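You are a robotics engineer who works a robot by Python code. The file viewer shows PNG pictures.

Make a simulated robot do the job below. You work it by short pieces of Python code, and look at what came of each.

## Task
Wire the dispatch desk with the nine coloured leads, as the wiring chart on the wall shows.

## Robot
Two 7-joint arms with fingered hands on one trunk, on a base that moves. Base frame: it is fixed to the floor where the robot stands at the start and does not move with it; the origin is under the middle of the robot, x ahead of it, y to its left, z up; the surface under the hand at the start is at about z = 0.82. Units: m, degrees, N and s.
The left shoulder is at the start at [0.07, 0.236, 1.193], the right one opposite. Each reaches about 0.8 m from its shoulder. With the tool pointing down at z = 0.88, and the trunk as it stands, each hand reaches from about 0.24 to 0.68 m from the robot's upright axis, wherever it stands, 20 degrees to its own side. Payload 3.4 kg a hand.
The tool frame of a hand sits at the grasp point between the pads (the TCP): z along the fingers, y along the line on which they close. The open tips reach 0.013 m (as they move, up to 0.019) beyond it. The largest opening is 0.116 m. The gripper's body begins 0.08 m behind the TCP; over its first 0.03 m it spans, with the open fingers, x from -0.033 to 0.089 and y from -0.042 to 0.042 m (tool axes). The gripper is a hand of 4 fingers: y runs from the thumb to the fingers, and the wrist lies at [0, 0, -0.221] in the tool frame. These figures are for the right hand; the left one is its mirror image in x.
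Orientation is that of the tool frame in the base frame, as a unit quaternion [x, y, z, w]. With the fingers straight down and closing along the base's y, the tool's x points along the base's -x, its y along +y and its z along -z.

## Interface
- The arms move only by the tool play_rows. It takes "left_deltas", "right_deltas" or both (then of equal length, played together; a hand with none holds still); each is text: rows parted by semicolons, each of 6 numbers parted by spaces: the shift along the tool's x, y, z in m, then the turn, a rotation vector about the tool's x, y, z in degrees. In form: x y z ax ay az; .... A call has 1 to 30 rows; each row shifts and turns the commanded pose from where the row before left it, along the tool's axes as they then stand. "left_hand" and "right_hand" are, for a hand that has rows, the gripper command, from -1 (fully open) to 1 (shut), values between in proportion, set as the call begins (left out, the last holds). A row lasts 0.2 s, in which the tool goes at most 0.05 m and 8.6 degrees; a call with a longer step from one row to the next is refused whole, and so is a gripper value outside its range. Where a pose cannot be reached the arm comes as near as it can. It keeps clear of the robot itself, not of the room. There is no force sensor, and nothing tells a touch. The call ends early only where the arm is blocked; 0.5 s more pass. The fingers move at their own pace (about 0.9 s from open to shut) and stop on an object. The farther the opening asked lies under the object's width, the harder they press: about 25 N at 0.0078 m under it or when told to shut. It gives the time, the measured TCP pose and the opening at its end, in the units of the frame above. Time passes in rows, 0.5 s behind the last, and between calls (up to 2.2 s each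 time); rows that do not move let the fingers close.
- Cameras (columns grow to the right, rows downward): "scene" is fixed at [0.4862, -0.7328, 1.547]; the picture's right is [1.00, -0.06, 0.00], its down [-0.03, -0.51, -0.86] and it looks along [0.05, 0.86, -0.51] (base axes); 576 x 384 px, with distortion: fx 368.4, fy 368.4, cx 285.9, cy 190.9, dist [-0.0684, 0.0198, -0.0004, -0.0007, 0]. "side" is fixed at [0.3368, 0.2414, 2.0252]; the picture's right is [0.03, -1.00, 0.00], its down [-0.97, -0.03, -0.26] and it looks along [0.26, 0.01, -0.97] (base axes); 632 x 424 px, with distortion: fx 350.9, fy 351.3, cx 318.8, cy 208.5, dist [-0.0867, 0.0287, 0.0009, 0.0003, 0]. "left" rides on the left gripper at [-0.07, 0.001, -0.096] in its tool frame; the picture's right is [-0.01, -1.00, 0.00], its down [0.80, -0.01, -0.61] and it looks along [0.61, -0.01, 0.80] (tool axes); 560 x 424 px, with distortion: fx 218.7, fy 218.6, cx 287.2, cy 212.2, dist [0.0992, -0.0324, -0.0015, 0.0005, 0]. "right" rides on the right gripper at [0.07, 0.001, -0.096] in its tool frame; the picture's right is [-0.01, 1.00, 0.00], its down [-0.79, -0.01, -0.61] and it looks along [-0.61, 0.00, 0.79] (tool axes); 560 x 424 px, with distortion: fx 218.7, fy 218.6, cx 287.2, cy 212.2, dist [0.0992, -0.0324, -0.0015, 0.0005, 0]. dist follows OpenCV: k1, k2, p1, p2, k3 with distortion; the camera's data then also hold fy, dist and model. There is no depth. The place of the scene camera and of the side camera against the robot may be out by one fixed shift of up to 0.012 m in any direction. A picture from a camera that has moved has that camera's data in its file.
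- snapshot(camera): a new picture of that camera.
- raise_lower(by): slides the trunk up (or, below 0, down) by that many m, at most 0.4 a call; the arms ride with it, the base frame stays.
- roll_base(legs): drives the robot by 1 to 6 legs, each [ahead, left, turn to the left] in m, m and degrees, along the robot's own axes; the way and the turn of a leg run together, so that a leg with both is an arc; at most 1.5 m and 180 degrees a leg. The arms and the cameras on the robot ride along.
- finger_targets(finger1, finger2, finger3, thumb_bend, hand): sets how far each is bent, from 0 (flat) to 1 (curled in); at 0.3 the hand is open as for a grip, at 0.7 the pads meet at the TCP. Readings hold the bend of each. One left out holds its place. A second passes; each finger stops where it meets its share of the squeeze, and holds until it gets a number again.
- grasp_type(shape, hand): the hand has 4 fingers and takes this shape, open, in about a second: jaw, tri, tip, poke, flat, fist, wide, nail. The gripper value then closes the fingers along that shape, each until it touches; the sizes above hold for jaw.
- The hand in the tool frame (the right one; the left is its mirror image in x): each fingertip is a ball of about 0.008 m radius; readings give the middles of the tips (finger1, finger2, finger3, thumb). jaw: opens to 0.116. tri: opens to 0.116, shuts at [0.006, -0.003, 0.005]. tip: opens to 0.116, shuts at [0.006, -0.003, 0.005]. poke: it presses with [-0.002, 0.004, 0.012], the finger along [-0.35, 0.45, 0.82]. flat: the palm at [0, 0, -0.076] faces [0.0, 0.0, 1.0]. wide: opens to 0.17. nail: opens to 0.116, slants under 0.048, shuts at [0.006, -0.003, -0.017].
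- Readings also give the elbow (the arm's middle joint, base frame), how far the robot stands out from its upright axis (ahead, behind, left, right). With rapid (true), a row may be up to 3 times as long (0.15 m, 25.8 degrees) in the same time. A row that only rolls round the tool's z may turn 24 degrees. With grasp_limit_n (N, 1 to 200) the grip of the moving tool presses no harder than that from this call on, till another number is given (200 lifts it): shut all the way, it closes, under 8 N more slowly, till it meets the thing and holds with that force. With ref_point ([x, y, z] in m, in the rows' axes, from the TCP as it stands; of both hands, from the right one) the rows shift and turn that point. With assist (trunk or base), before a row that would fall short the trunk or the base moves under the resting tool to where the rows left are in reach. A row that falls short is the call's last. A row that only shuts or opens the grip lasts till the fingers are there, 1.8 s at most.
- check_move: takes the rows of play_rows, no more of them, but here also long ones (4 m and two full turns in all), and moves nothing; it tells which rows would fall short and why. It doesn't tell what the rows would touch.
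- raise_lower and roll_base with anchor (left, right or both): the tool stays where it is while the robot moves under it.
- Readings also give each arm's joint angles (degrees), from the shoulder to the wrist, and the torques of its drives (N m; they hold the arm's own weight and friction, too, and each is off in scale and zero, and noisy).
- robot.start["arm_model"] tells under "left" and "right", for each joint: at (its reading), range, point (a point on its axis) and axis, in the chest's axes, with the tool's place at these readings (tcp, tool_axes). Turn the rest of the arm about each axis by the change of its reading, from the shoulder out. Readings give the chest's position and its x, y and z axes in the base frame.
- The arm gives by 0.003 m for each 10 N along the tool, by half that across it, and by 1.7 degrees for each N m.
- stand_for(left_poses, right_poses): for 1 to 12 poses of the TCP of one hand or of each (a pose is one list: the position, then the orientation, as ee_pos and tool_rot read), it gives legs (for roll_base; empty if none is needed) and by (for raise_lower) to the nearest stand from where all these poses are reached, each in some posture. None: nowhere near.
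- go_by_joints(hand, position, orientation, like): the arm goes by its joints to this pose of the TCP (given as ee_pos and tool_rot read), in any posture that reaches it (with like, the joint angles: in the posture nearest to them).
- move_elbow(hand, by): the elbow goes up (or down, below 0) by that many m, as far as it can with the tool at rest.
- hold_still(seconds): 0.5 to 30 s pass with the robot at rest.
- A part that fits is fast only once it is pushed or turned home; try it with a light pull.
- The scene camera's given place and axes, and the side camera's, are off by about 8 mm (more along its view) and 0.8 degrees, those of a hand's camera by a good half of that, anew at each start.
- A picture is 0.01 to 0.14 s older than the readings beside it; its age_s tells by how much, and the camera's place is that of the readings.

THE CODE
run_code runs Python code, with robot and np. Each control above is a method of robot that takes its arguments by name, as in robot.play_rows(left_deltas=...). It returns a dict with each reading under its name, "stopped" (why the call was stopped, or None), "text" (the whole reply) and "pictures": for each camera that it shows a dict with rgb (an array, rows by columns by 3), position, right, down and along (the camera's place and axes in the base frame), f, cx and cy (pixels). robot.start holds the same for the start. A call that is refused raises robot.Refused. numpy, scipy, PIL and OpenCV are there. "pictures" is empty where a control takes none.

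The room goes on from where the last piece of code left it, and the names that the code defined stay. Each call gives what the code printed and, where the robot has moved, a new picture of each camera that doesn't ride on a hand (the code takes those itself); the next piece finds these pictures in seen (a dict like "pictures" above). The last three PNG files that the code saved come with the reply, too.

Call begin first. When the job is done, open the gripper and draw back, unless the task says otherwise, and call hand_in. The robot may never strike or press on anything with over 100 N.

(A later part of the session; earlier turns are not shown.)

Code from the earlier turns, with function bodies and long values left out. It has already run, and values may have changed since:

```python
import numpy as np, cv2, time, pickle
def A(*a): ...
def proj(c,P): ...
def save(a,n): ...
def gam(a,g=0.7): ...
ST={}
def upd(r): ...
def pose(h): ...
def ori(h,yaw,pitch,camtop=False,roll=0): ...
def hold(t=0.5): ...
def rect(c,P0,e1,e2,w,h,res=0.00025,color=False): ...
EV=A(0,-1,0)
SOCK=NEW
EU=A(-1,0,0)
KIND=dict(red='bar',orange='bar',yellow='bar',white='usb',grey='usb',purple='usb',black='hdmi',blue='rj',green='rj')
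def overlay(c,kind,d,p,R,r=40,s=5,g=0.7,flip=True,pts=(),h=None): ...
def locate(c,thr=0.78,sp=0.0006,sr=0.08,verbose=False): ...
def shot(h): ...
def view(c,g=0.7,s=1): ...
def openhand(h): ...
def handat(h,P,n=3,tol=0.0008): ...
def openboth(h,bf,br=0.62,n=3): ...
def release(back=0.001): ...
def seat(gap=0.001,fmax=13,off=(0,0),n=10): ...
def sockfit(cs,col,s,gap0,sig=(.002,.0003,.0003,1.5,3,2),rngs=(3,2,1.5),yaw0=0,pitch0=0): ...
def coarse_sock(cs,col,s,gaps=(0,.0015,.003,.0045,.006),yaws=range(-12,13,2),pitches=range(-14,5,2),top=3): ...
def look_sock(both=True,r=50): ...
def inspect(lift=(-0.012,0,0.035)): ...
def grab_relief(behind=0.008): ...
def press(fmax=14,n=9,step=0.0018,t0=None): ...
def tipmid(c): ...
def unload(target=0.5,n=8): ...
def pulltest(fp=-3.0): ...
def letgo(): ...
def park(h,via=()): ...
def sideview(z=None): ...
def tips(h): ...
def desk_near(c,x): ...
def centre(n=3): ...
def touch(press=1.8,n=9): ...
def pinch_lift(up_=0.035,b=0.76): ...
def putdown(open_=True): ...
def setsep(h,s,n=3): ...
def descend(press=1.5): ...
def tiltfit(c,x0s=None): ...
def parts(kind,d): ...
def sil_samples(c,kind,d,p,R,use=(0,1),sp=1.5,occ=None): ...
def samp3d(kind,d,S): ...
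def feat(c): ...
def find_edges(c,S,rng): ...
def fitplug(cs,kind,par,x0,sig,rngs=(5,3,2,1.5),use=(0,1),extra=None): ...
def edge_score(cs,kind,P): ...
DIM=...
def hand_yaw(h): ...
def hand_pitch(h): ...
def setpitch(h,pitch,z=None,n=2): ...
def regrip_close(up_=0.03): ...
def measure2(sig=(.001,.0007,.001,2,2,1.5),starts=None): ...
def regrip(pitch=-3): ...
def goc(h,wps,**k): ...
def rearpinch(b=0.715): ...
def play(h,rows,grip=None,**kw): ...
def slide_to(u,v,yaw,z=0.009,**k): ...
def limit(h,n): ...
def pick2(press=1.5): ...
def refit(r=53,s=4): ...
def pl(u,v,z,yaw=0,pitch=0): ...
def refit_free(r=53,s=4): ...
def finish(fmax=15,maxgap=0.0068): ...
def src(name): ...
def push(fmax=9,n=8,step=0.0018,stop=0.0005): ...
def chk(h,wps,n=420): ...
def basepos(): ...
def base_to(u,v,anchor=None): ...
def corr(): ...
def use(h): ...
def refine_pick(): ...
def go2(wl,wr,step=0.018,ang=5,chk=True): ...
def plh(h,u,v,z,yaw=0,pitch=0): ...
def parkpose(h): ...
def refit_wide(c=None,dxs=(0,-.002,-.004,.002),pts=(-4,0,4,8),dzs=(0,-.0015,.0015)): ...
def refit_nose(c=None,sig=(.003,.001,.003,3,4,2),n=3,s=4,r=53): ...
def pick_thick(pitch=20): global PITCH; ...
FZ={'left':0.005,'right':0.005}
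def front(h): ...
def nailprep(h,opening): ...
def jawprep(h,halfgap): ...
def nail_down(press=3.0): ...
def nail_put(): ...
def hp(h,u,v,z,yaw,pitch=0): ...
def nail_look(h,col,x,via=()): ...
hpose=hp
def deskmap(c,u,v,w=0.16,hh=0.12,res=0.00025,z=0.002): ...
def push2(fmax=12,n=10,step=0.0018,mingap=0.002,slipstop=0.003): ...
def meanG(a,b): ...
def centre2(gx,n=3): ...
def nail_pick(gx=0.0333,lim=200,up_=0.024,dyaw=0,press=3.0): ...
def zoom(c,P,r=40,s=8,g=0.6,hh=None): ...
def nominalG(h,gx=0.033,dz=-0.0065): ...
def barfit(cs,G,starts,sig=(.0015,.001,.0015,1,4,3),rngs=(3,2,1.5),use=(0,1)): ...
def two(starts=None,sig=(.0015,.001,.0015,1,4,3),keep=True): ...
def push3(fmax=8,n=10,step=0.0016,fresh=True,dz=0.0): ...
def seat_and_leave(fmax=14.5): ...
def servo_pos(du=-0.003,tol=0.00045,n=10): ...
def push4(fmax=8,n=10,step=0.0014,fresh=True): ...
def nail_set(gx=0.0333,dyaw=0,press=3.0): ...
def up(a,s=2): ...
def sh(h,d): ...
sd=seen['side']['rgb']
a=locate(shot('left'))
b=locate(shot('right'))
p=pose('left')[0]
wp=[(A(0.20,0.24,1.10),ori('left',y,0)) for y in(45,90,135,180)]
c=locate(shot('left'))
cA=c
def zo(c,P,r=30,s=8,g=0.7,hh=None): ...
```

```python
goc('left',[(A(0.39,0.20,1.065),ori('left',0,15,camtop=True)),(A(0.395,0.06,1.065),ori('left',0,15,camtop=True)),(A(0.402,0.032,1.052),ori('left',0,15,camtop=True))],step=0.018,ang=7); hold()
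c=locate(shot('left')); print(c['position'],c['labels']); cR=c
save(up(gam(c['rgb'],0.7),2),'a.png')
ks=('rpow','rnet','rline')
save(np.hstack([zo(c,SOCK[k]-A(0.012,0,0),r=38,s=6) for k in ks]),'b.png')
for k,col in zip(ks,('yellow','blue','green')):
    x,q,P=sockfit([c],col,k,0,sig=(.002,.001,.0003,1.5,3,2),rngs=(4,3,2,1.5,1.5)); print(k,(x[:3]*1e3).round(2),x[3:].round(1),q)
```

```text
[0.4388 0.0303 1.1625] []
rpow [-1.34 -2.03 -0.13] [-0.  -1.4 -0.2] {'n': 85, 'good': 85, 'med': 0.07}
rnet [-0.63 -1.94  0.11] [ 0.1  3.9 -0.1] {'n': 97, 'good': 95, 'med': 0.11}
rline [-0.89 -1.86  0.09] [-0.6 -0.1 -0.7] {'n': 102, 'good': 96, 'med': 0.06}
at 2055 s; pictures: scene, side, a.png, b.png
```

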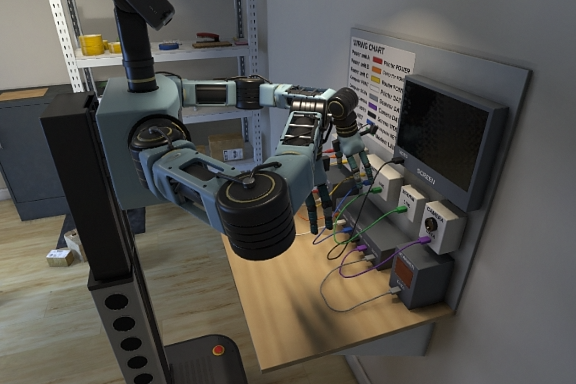

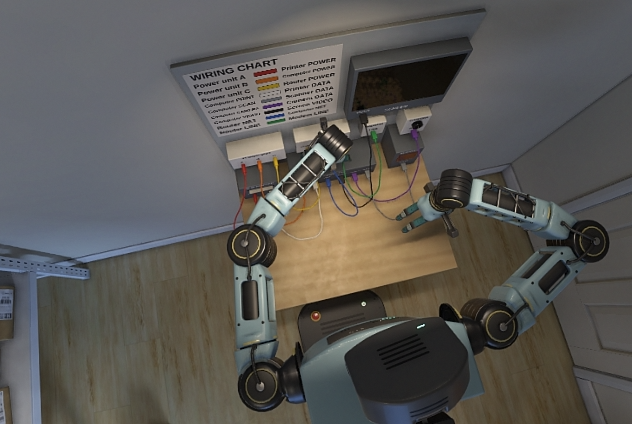

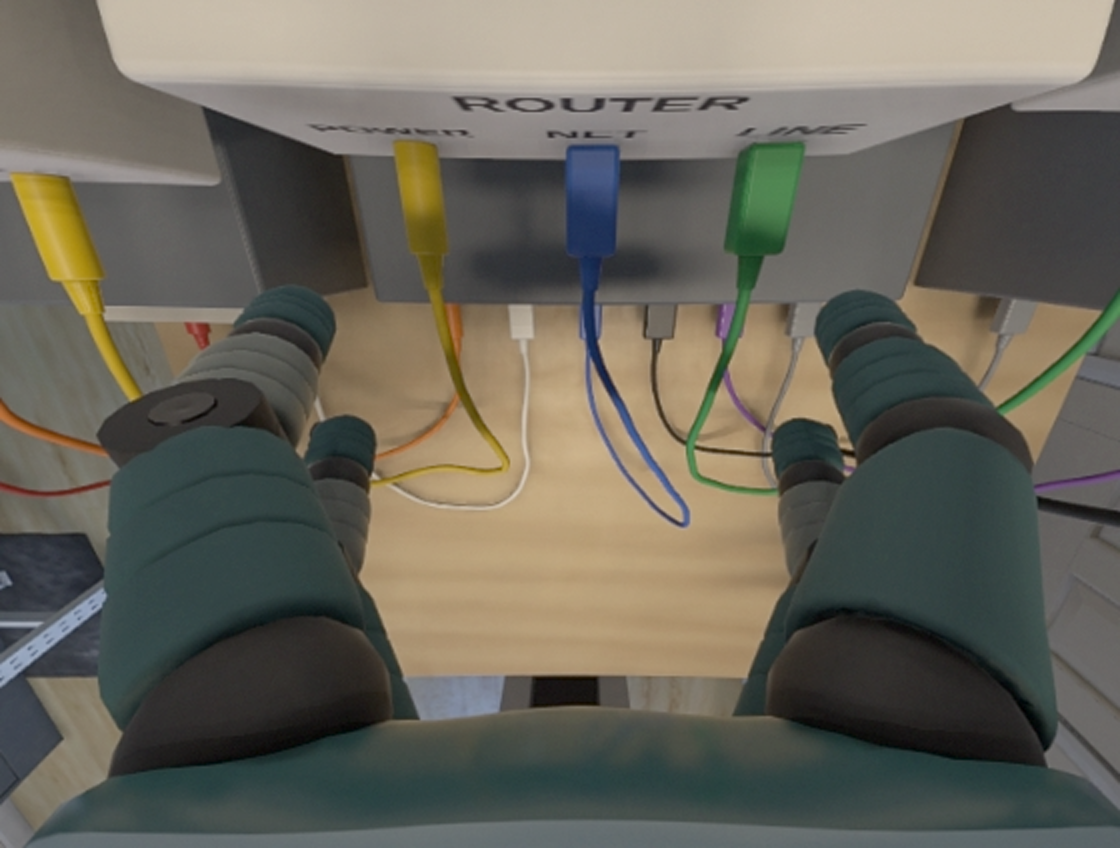

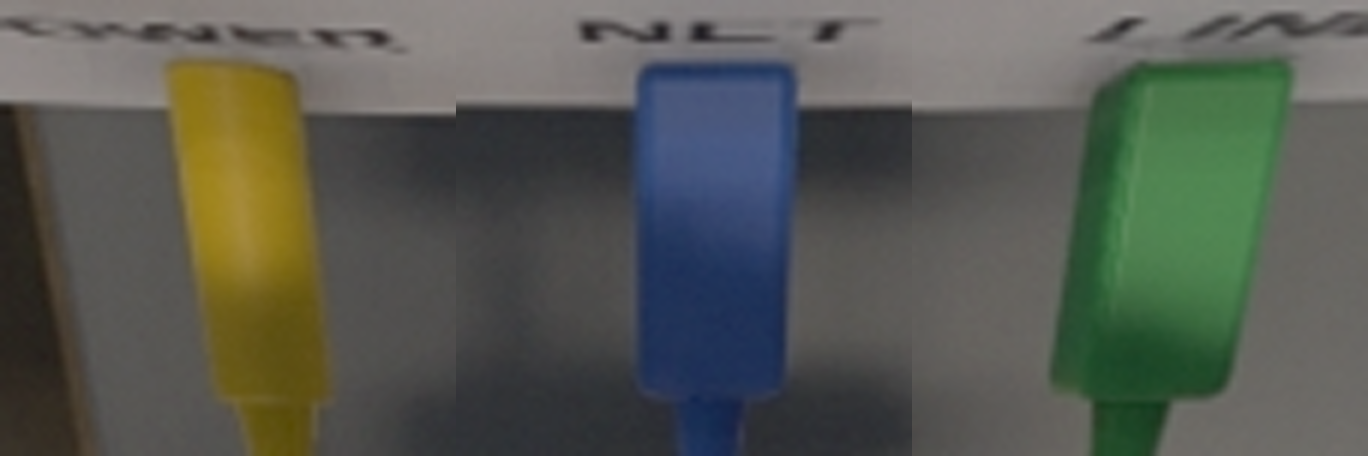

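```python
save(np.vstack([up(gam(cA['rgb'][132:182,225:425],0.7),7),up(gam(cR['rgb'][138:188,215:415],0.7),7)]),'c.png')
COL=dict(ppow='red',pdata='white',cpow='orange',cprint='white',cnet='blue',cvid='black',ccam='purple',cscan='grey',scan='grey',A='red',B='orange',C='yellow',rpow='yellow',rnet='blue',rline='green',mline='green',cam='purple',scr='black')
goc('left',[(A(0.385,0.04,1.12),ori('left',0,15,camtop=True)),(A(0.385,0.03,1.185),ori('left',0,15,camtop=True)),(A(0.392,-0.09,1.18),ori('left',0,15,camtop=True))],step=0.018,ang=7); hold()
c=locate(shot('left')); print(c['position'],c['labels']); cS=c
save(up(gam(c['rgb'],0.7),2),'a.png')
ks=('rline','scr','mline','cam')
save(np.hstack([zo(c,SOCK[k]-A(0.012,0,0),r=(36 if k=='scr' else 24),s=(6 if k=='scr' else 9),g=0.55) for k in ks]),'b.png')
for k in ('rpow','rnet')+ks:
    x,q,P=sockfit([c],COL[k],k,0,sig=(.002,.001,.0003,1.5,3,2),rngs=(3,2,1.5,1.5)); print(k,(x[:3]*1e3).round(2),x[3:].round(1),q)
```

```text
Traceback (most recent call last):
  File "code248", line 3, in <module>
    goc('left',[(A(0.385,0.04,1.12),ori('left',0,15,camtop=True)),(A(0.385,0.03,1.185),ori('left',0,15,camtop=True)),(A(0.392,-0.09,1.18),ori('left',0,15,camtop=True))],step=0.018,ang=7); hold()
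    ~~~^^^^^^^^^^^^^^^^^^^^^^^^^^^^^^^^^^^^^^^^^^^^^^^^^^^^^^^^^^^^^^^^^^^^^^^^^^^^^^^^^^^^^^^^^^^^^^^^^^^^^^^^^^^^^^^^^^^^^^^^^^^^^^^^^^^^^^^^^^^^^^^^^^^^^^^^^^^^^^^^^^^^^^^^^^^^^^^^^^^
Short: check: left hand would fall short: row 4 (row 4: the arm would meet the robot's body; short by 0.046 m and 0.0 degrees; no clear posture reaches the last pose from here; it does with the base 0.1 m ahead and 0.0 to the left; it does with the tool turned by [7.0, -29.0, 0.0] degrees about the base axes; with assist the robot looks for a place from which the rows are in reach)
left fingertips at the last pose, as now bent (base frame): [[0.78, 0.179, 1.177], [0.744, 0.17, 1.167], [0.776, 0.042, 1.169], [0.812, 0.052, 1.179]]
at 2055 s; pictures: scene, side, c.png
```

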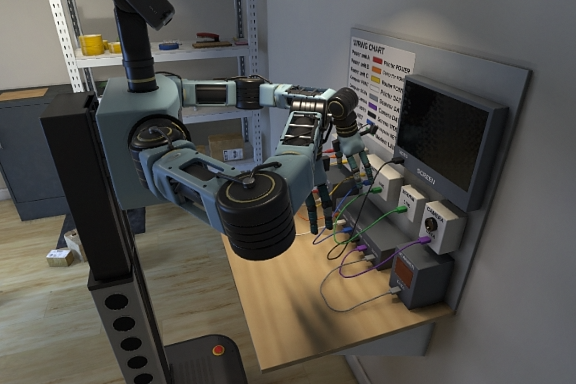

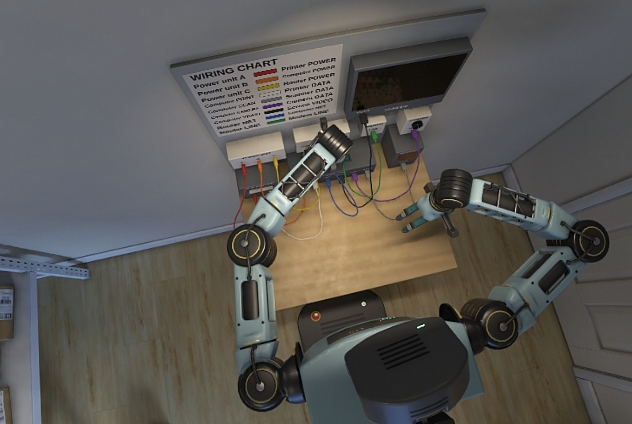

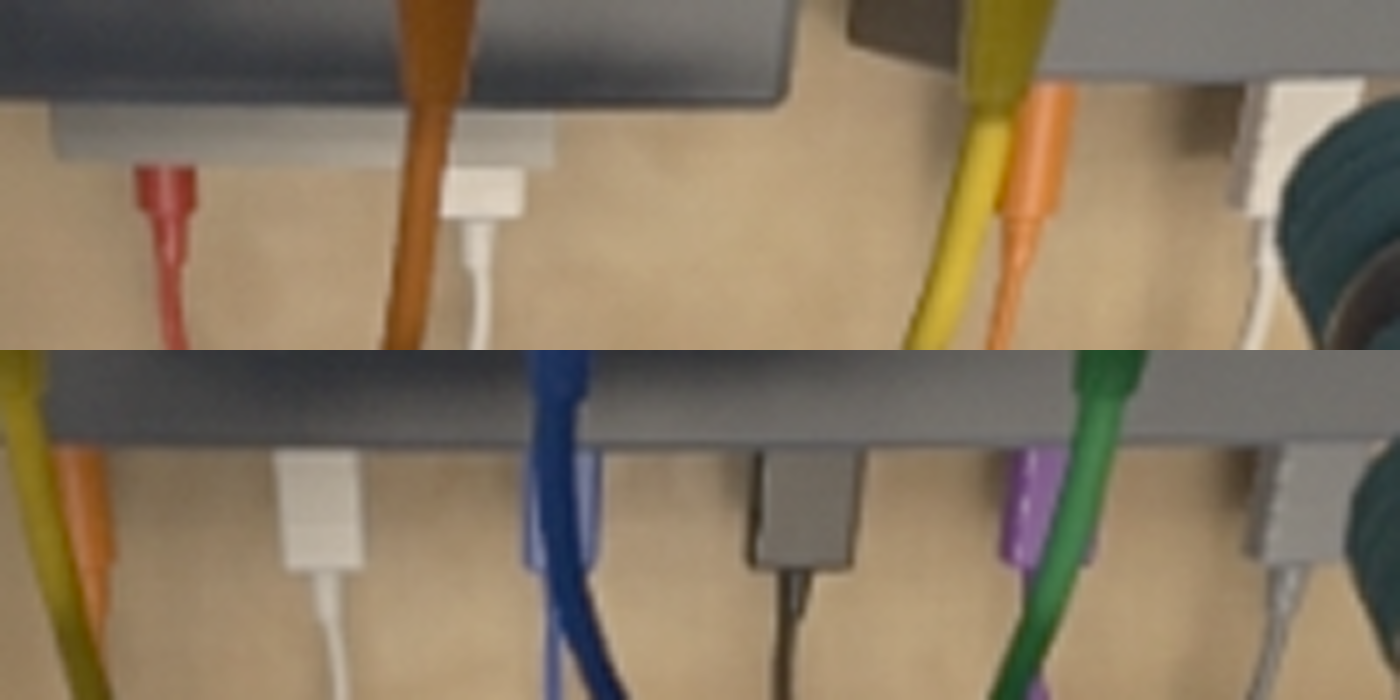

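```python
from scipy.ndimage import map_coordinates, gaussian_filter1d
def rear(c,k,offs):
    S=SOCK[k]; d=DIM[KIND[COL[k]]]; out=[]
    for o in offs:
        zt=(np.sqrt(max((d[1]/2)**2-o*o,0)) if KIND[COL[k]]=='bar' else d[2]/2)
        # rear edge seen from above: the nearer (upper) or farther (lower) corner, whichever is outermost in the picture
        us=np.arange(0.022,0.034,0.0001); res=[]
        zz=zt if c['position'][0]>S[0]-0.028 else -zt
        P=np.stack([S[0]-us,np.full_like(us,S[1]+o),np.full_like(us,S[2]+zz)],1); q=proj(c,P)
        I=np.stack([map_coordinates(c['rgb'][...,i].astype(float),[q[:,1],q[:,0]],order=3) for i in range(3)],1)
        g=np.linalg.norm(gaussian_filter1d(I,4,axis=0,order=1),axis=1); out.append(round(us[g.argmax()]*1e3,1))
    return out
for name,c,ks in(('A',cA,['A','B','C','ppow','pdata','cpow','cprint']),('R',cR,['C','rpow','rnet','rline','cpow','cprint','cnet','cvid','ccam','cscan','scan'])):
    for k in ks:
        o=0.0043 if KIND[COL[k]]=='bar' else 0.0052
        print(name,k,rear(c,k,(o,-o)))
save(np.vstack([gam(rect(c,A(0.385,v0,0.857),EV,EU,0.44,0.05,0.0003,True)[0],0.7) for c,v0 in((cA,0.1),(cR,-0.06))]),'a.png')
```

```text
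A A [np.float64(24.4), np.float64(26.2)]
A B [np.float64(25.4), np.float64(32.3)]
A C [np.float64(25.9), np.float64(25.9)]
A ppow [np.float64(25.3), np.float64(26.6)]
A pdata [np.float64(25.6), np.float64(25.4)]
A cpow [np.float64(25.5), np.float64(25.9)]
A cprint [np.float64(26.1), np.float64(29.7)]
R C [np.float64(32.4), np.float64(27.5)]
R rpow [np.float64(26.4), np.float64(26.9)]
R rnet [np.float64(26.2), np.float64(26.8)]
R rline [np.float64(26.4), np.float64(26.7)]
R cpow [np.float64(31.9), np.float64(33.3)]
R cprint [np.float64(26.4), np.float64(26.0)]
R cnet [np.float64(25.7), np.float64(24.7)]
R cvid [np.float64(26.8), np.float64(26.9)]
R ccam [np.float64(26.2), np.float64(31.6)]
R cscan [np.float64(25.8), np.float64(26.5)]
R scan [np.float64(26.2), np.float64(26.6)]
at 2055 s; pictures: a.png
```

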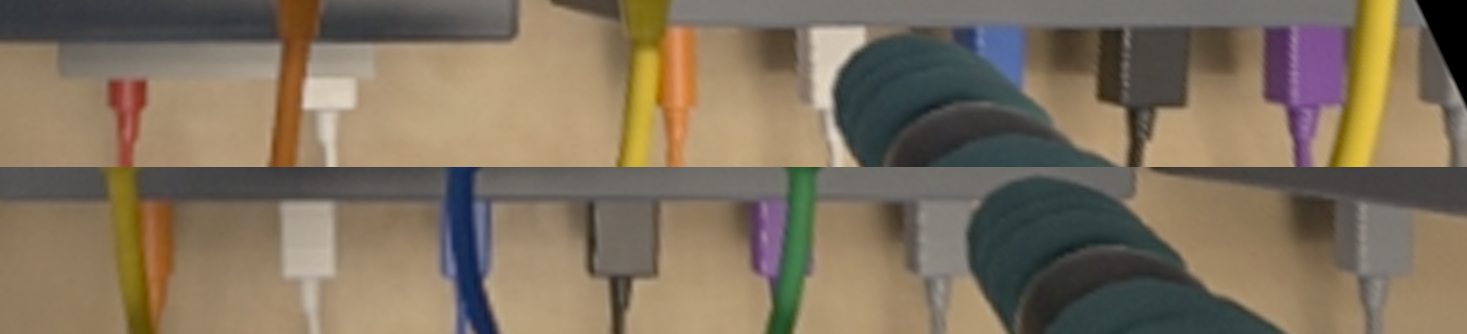

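```python
goc('left',[(A(0.385,0.035,1.056),ori('left',0,15,camtop=True))],step=0.012); hold()
upd(robot.raise_lower(by=0.125)); hold(); print(pose('left')[0])
base_to(-0.1965,-0.08); print(pose('left')[0])
c=locate(shot('left')); print(c['position'],c['labels']); cS=c
save(up(gam(c['rgb'],0.7),2),'a.png')
ks=('rline','scr','mline','cam')
save(np.hstack([zo(c,SOCK[k]-A(0.012,0,0),r=(36 if k=='scr' else 24),s=(6 if k=='scr' else 9),g=0.55) for k in ks]),'b.png')
for k in ('rpow','rnet')+ks:
    x,q,P=sockfit([c],COL[k],k,0,sig=(.002,.001,.0003,1.5,3,2),rngs=(3,2,1.5,1.5)); print(k,(x[:3]*1e3).round(2),x[3:].round(1),q,rear(c,k,(0.005,-0.005)))
```

```text
[0.3842 0.0359 1.1787]
base [-0.1966 -0.0814  0.9   ]
[ 0.3849 -0.0893  1.1786]
[ 0.424  -0.0903  1.288 ] []
rpow [-1.09  0.33 -0.01] [ 0.2 -0.2 -0.1] {'n': 54, 'good': 46, 'med': 0.22} [np.float64(26.3), np.float64(26.0)]
rnet [-1.06 -0.32 -0.  ] [-0.  -0.1  0.4] {'n': 51, 'good': 50, 'med': 0.04} [np.float64(25.5), np.float64(25.5)]
rline [-1.16 -0.38 -0.  ] [0.1 0.  0.5] {'n': 45, 'good': 44, 'med': 0.08} [np.float64(25.1), np.float64(25.7)]
scr [ 0.45 -0.85  0.23] [1.1 4.7 1. ] {'n': 148, 'good': 80, 'med': 0.3} [np.float64(24.2), np.float64(24.1)]
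mline [-1.32 -0.84  0.02] [-0.1  1.3  0.4] {'n': 48, 'good': 47, 'med': 0.11} [np.float64(26.2), np.float64(24.9)]
cam [-1.41 -1.2   0.09] [-0.1  1.2 -0.3] {'n': 50, 'good': 49, 'med': 0.1} [np.float64(26.0), np.float64(26.2)]
at 2061 s; pictures: scene, side, a.png, b.png
```

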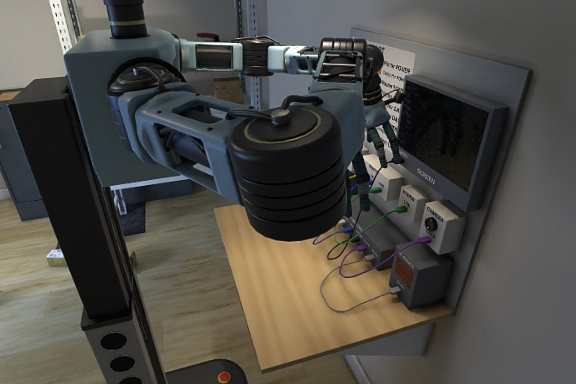

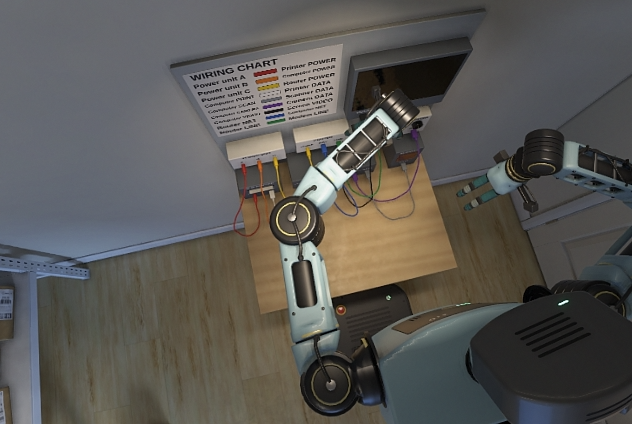

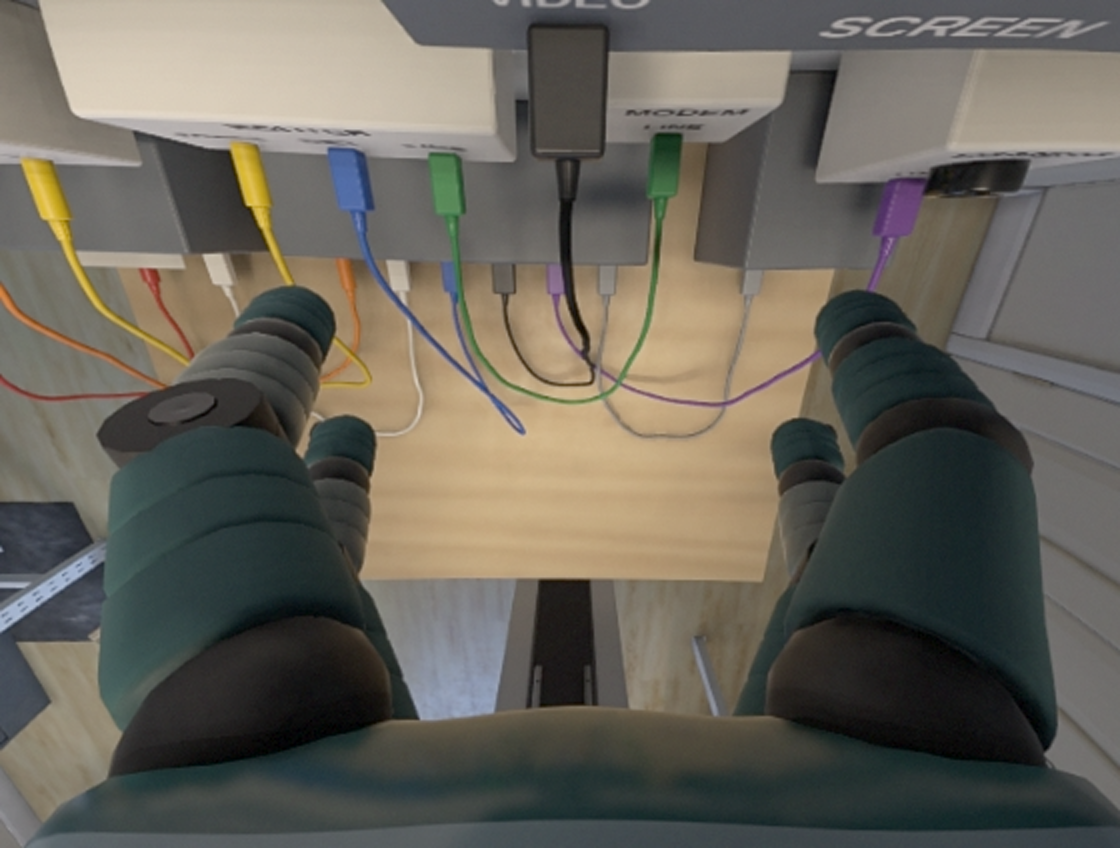

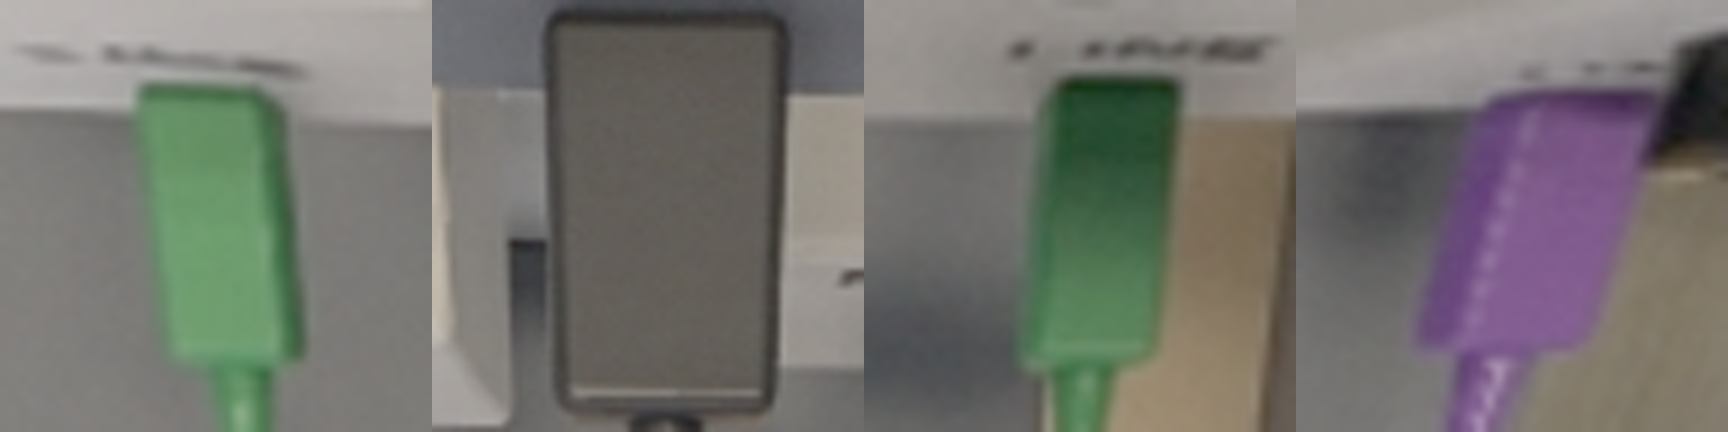

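```python
c=cS; S=SOCK['scr']; d=DIM['hdmi']
def prof(c,S,o,zz,us):
    P=np.stack([S[0]-us,np.full_like(us,S[1]+o),np.full_like(us,S[2]+zz)],1); q=proj(c,P)
    return map_coordinates(c['rgb'].astype(float).mean(2),[q[:,1],q[:,0]],order=3)
for zz,us in((-0.0045,np.arange(0.023,0.031,0.0005)),(0.0045,np.arange(-0.004,0.003,0.0005))):
    print((us*1e3).round(1)); print(np.mean([prof(c,S,o,zz,us) for o in(0.005,0.006,-0.005,-0.006,-0.007)],0).round(0))
ims=[]
for g in(-0.0012,):
    ims.append(overlay(c,'hdmi',d,S-A(g,0.0008,0),np.eye(3),r=44,s=8,g=0.55,flip=False))
x,q,P=sockfit([c],'black','scr',-0.0012,sig=(.002,.001,.0003,1.5,3,2),rngs=(1.5,1.2,1.2)); print((x[:3]*1e3).round(2),x[3:].round(1),q)
ims.append(overlay(c,'hdmi',d,*P[:2],r=44,s=8,g=0.55,flip=False))
save(np.hstack(ims),'a.png')
```

```text
[23.  23.5 24.  24.5 25.  25.5 26.  26.5 27.  27.5 28.  28.5 29.  29.5 30.  30.5]
[39. 54. 59. 33. 31. 30. 41. 50. 55. 56. 57. 57. 57. 57. 56. 54.]
[-4.  -3.5 -3.  -2.5 -2.  -1.5 -1.  -0.5  0.   0.5  1.   1.5  2.   2.5]
[100.  51.  46.  42.  37.  31.  22.  14.  21.  35.  36.  36.  36.  37.]
[-1.19 -0.08 -0.14] [-0.7 -0.   0.2] {'n': 145, 'good': 94, 'med': 0.11}
at 2061 s; pictures: a.png
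```

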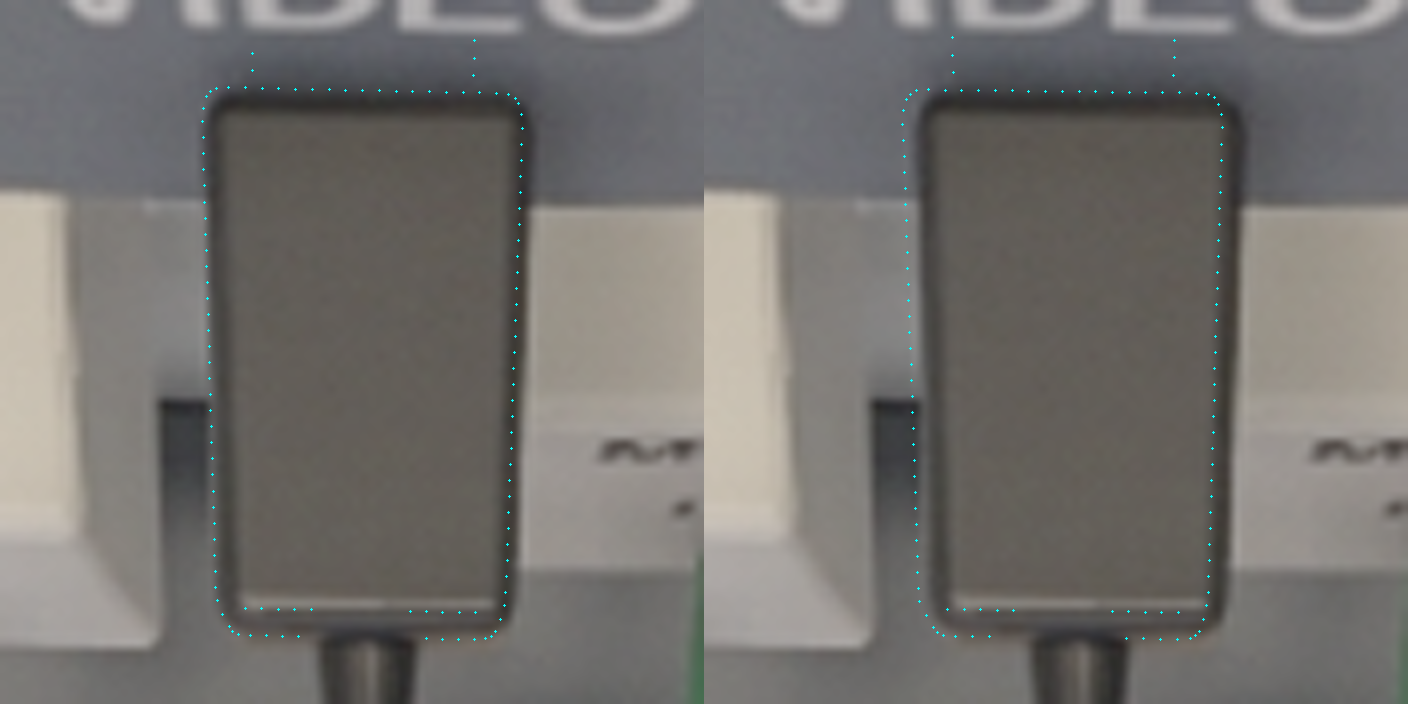

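```python
base_to(-0.42,-0.08)
p=pose('left')[0]; print(p)
goc('left',[(A(0.10,0.03,1.20),ori('left',180,0))]+[(A(0.08,0.10,1.20),ori('left',y,0)) for y in(135,90,45,0)]+[(A(0.14,0.09,1.20),ori('left',0,25))],step=0.025,ang=7); hold()
c=locate(shot('left')); save(view(c,s=2),'a.png')
sd=shot('side'); print(sd['rgb'].shape)
```

```text
base [-0.4209 -0.0751  0.7   ]
[ 0.163  -0.0904  1.1789]
Traceback (most recent call last):
  File "code252", line 5, in <module>
    sd=shot('side'); print(sd['rgb'].shape)
  File "code20", line 6, in fix
    h=c['name']; p,R=c['tcp']; Rc=camR(c)
                     ~^^^^^^^
KeyError: 'tcp'
at 2073 s; pictures: scene, side, a.png
```

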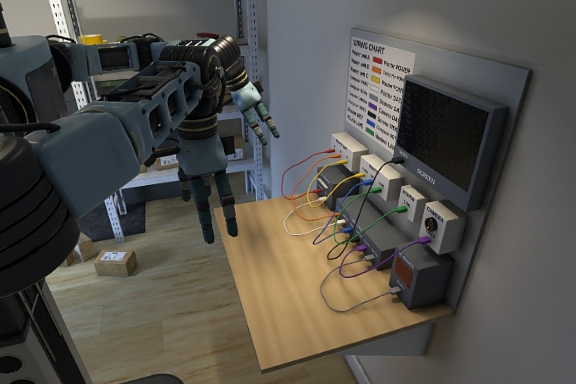

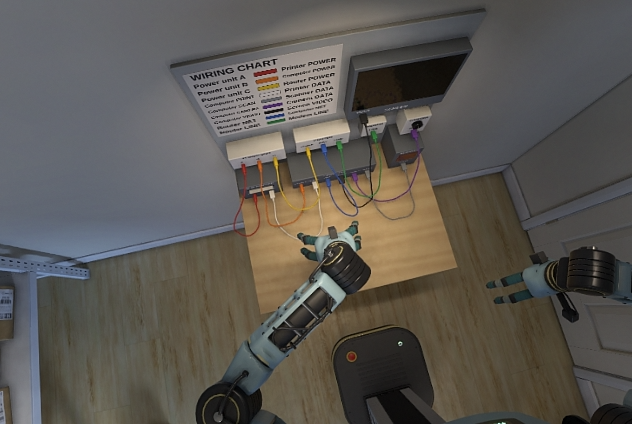

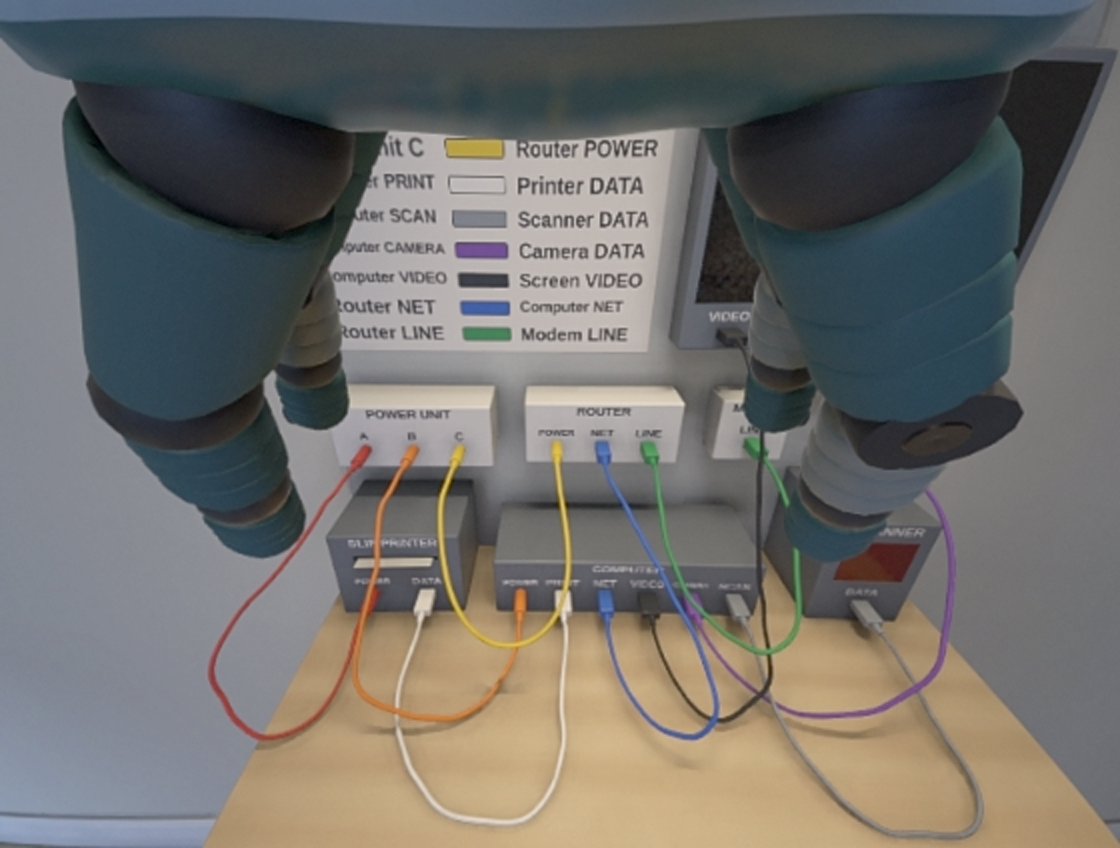

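```python
base_to(-0.52,-0.05)
upd(robot.raise_lower(by=-0.10))
r=upd(robot.hold_still(seconds=5))
print([pose(h)[0] for h in('left','right')],[ST[k] for k in ST if 'opening' in k])
sd=robot.snapshot(camera='side')['pictures']['side']['rgb']; sc=robot.snapshot(camera='scene')['pictures']['scene']['rgb']
save(up(sd[0:260,160:500],4),'a.png'); save(up(gam(sc[130:330,260:480],0.8),5),'b.png')
```

```text
base [-0.5177 -0.0533  0.2   ]
[array([0.0396, 0.1105, 1.1001]), array([-0.1613, -0.288 ,  1.1234])] []
at 2083 s; pictures: scene, side, a.png, b.png
```

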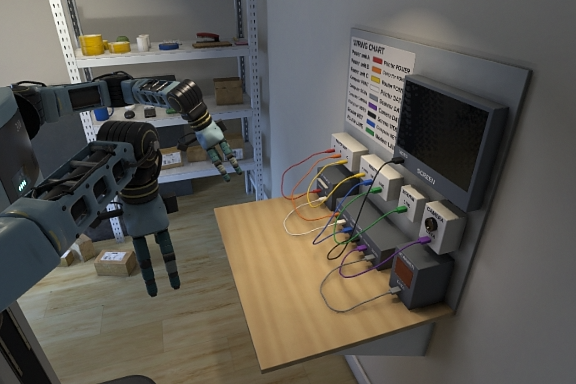

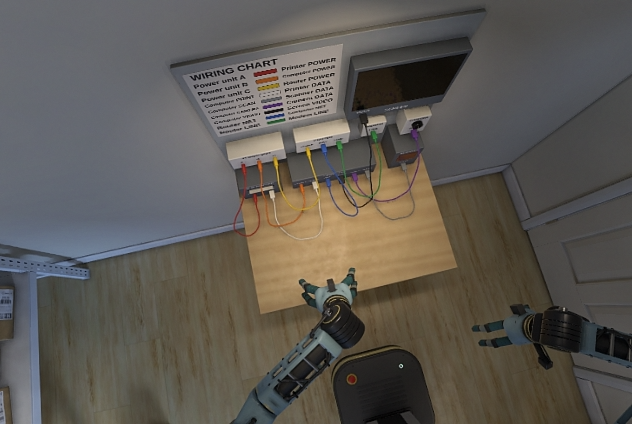

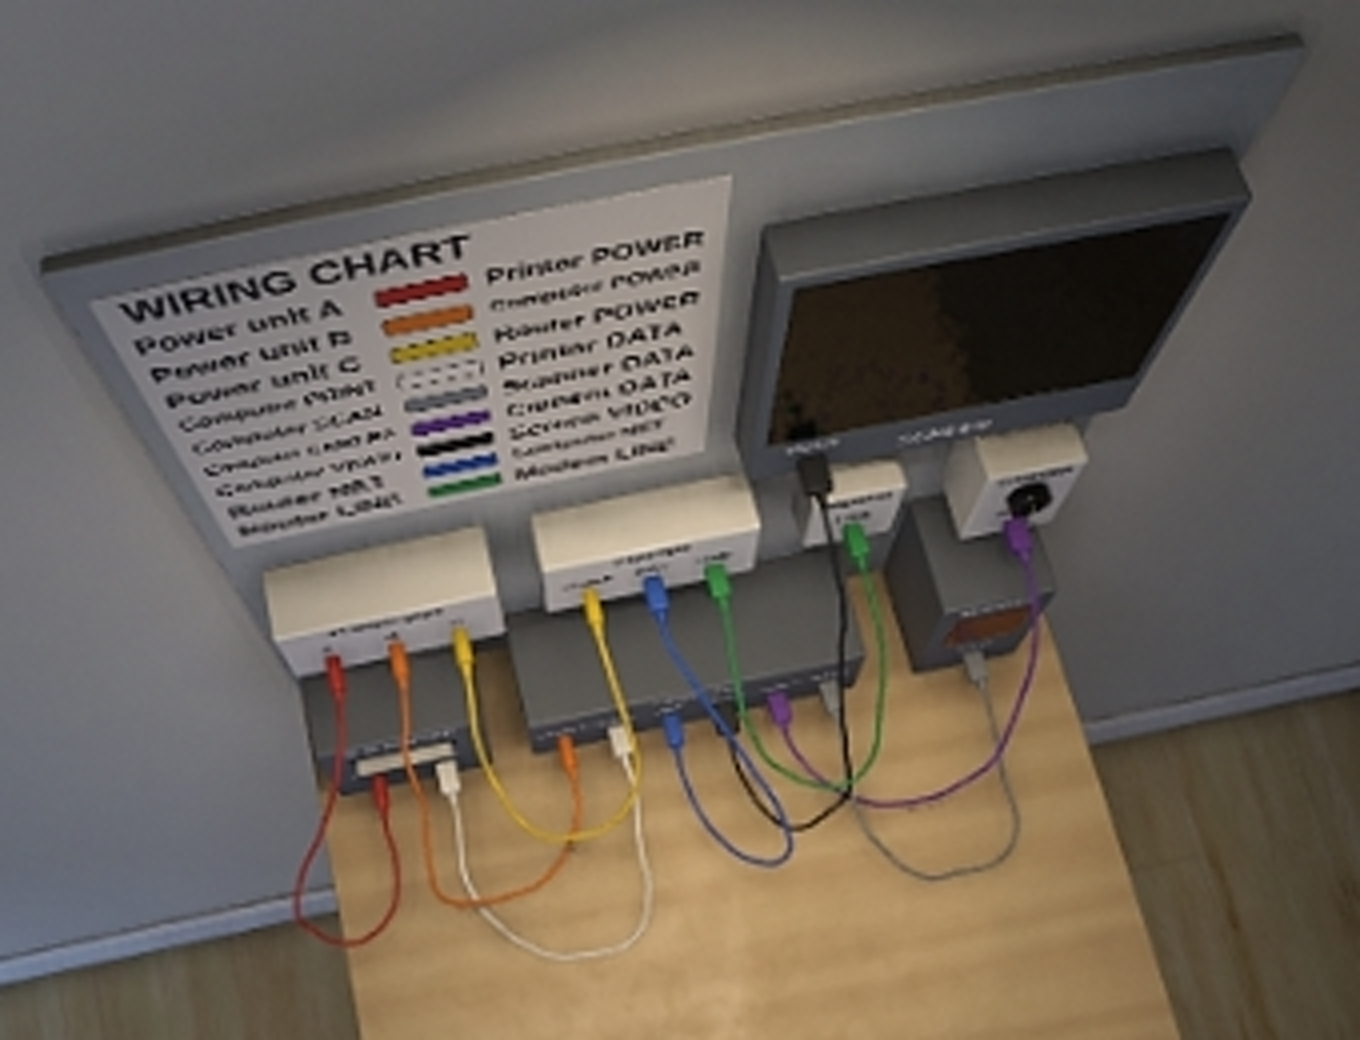

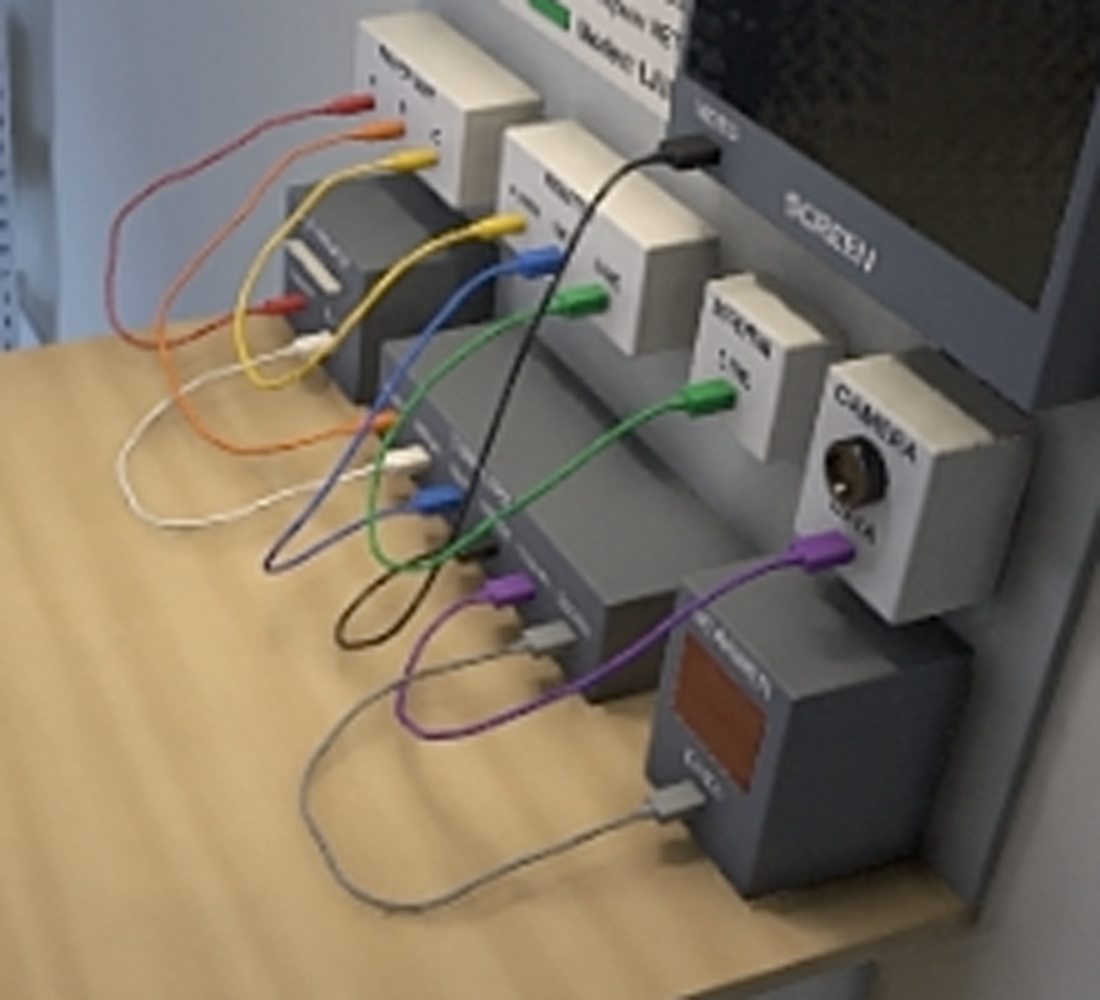

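Request:
hand_in()

```text
Handed in.
```

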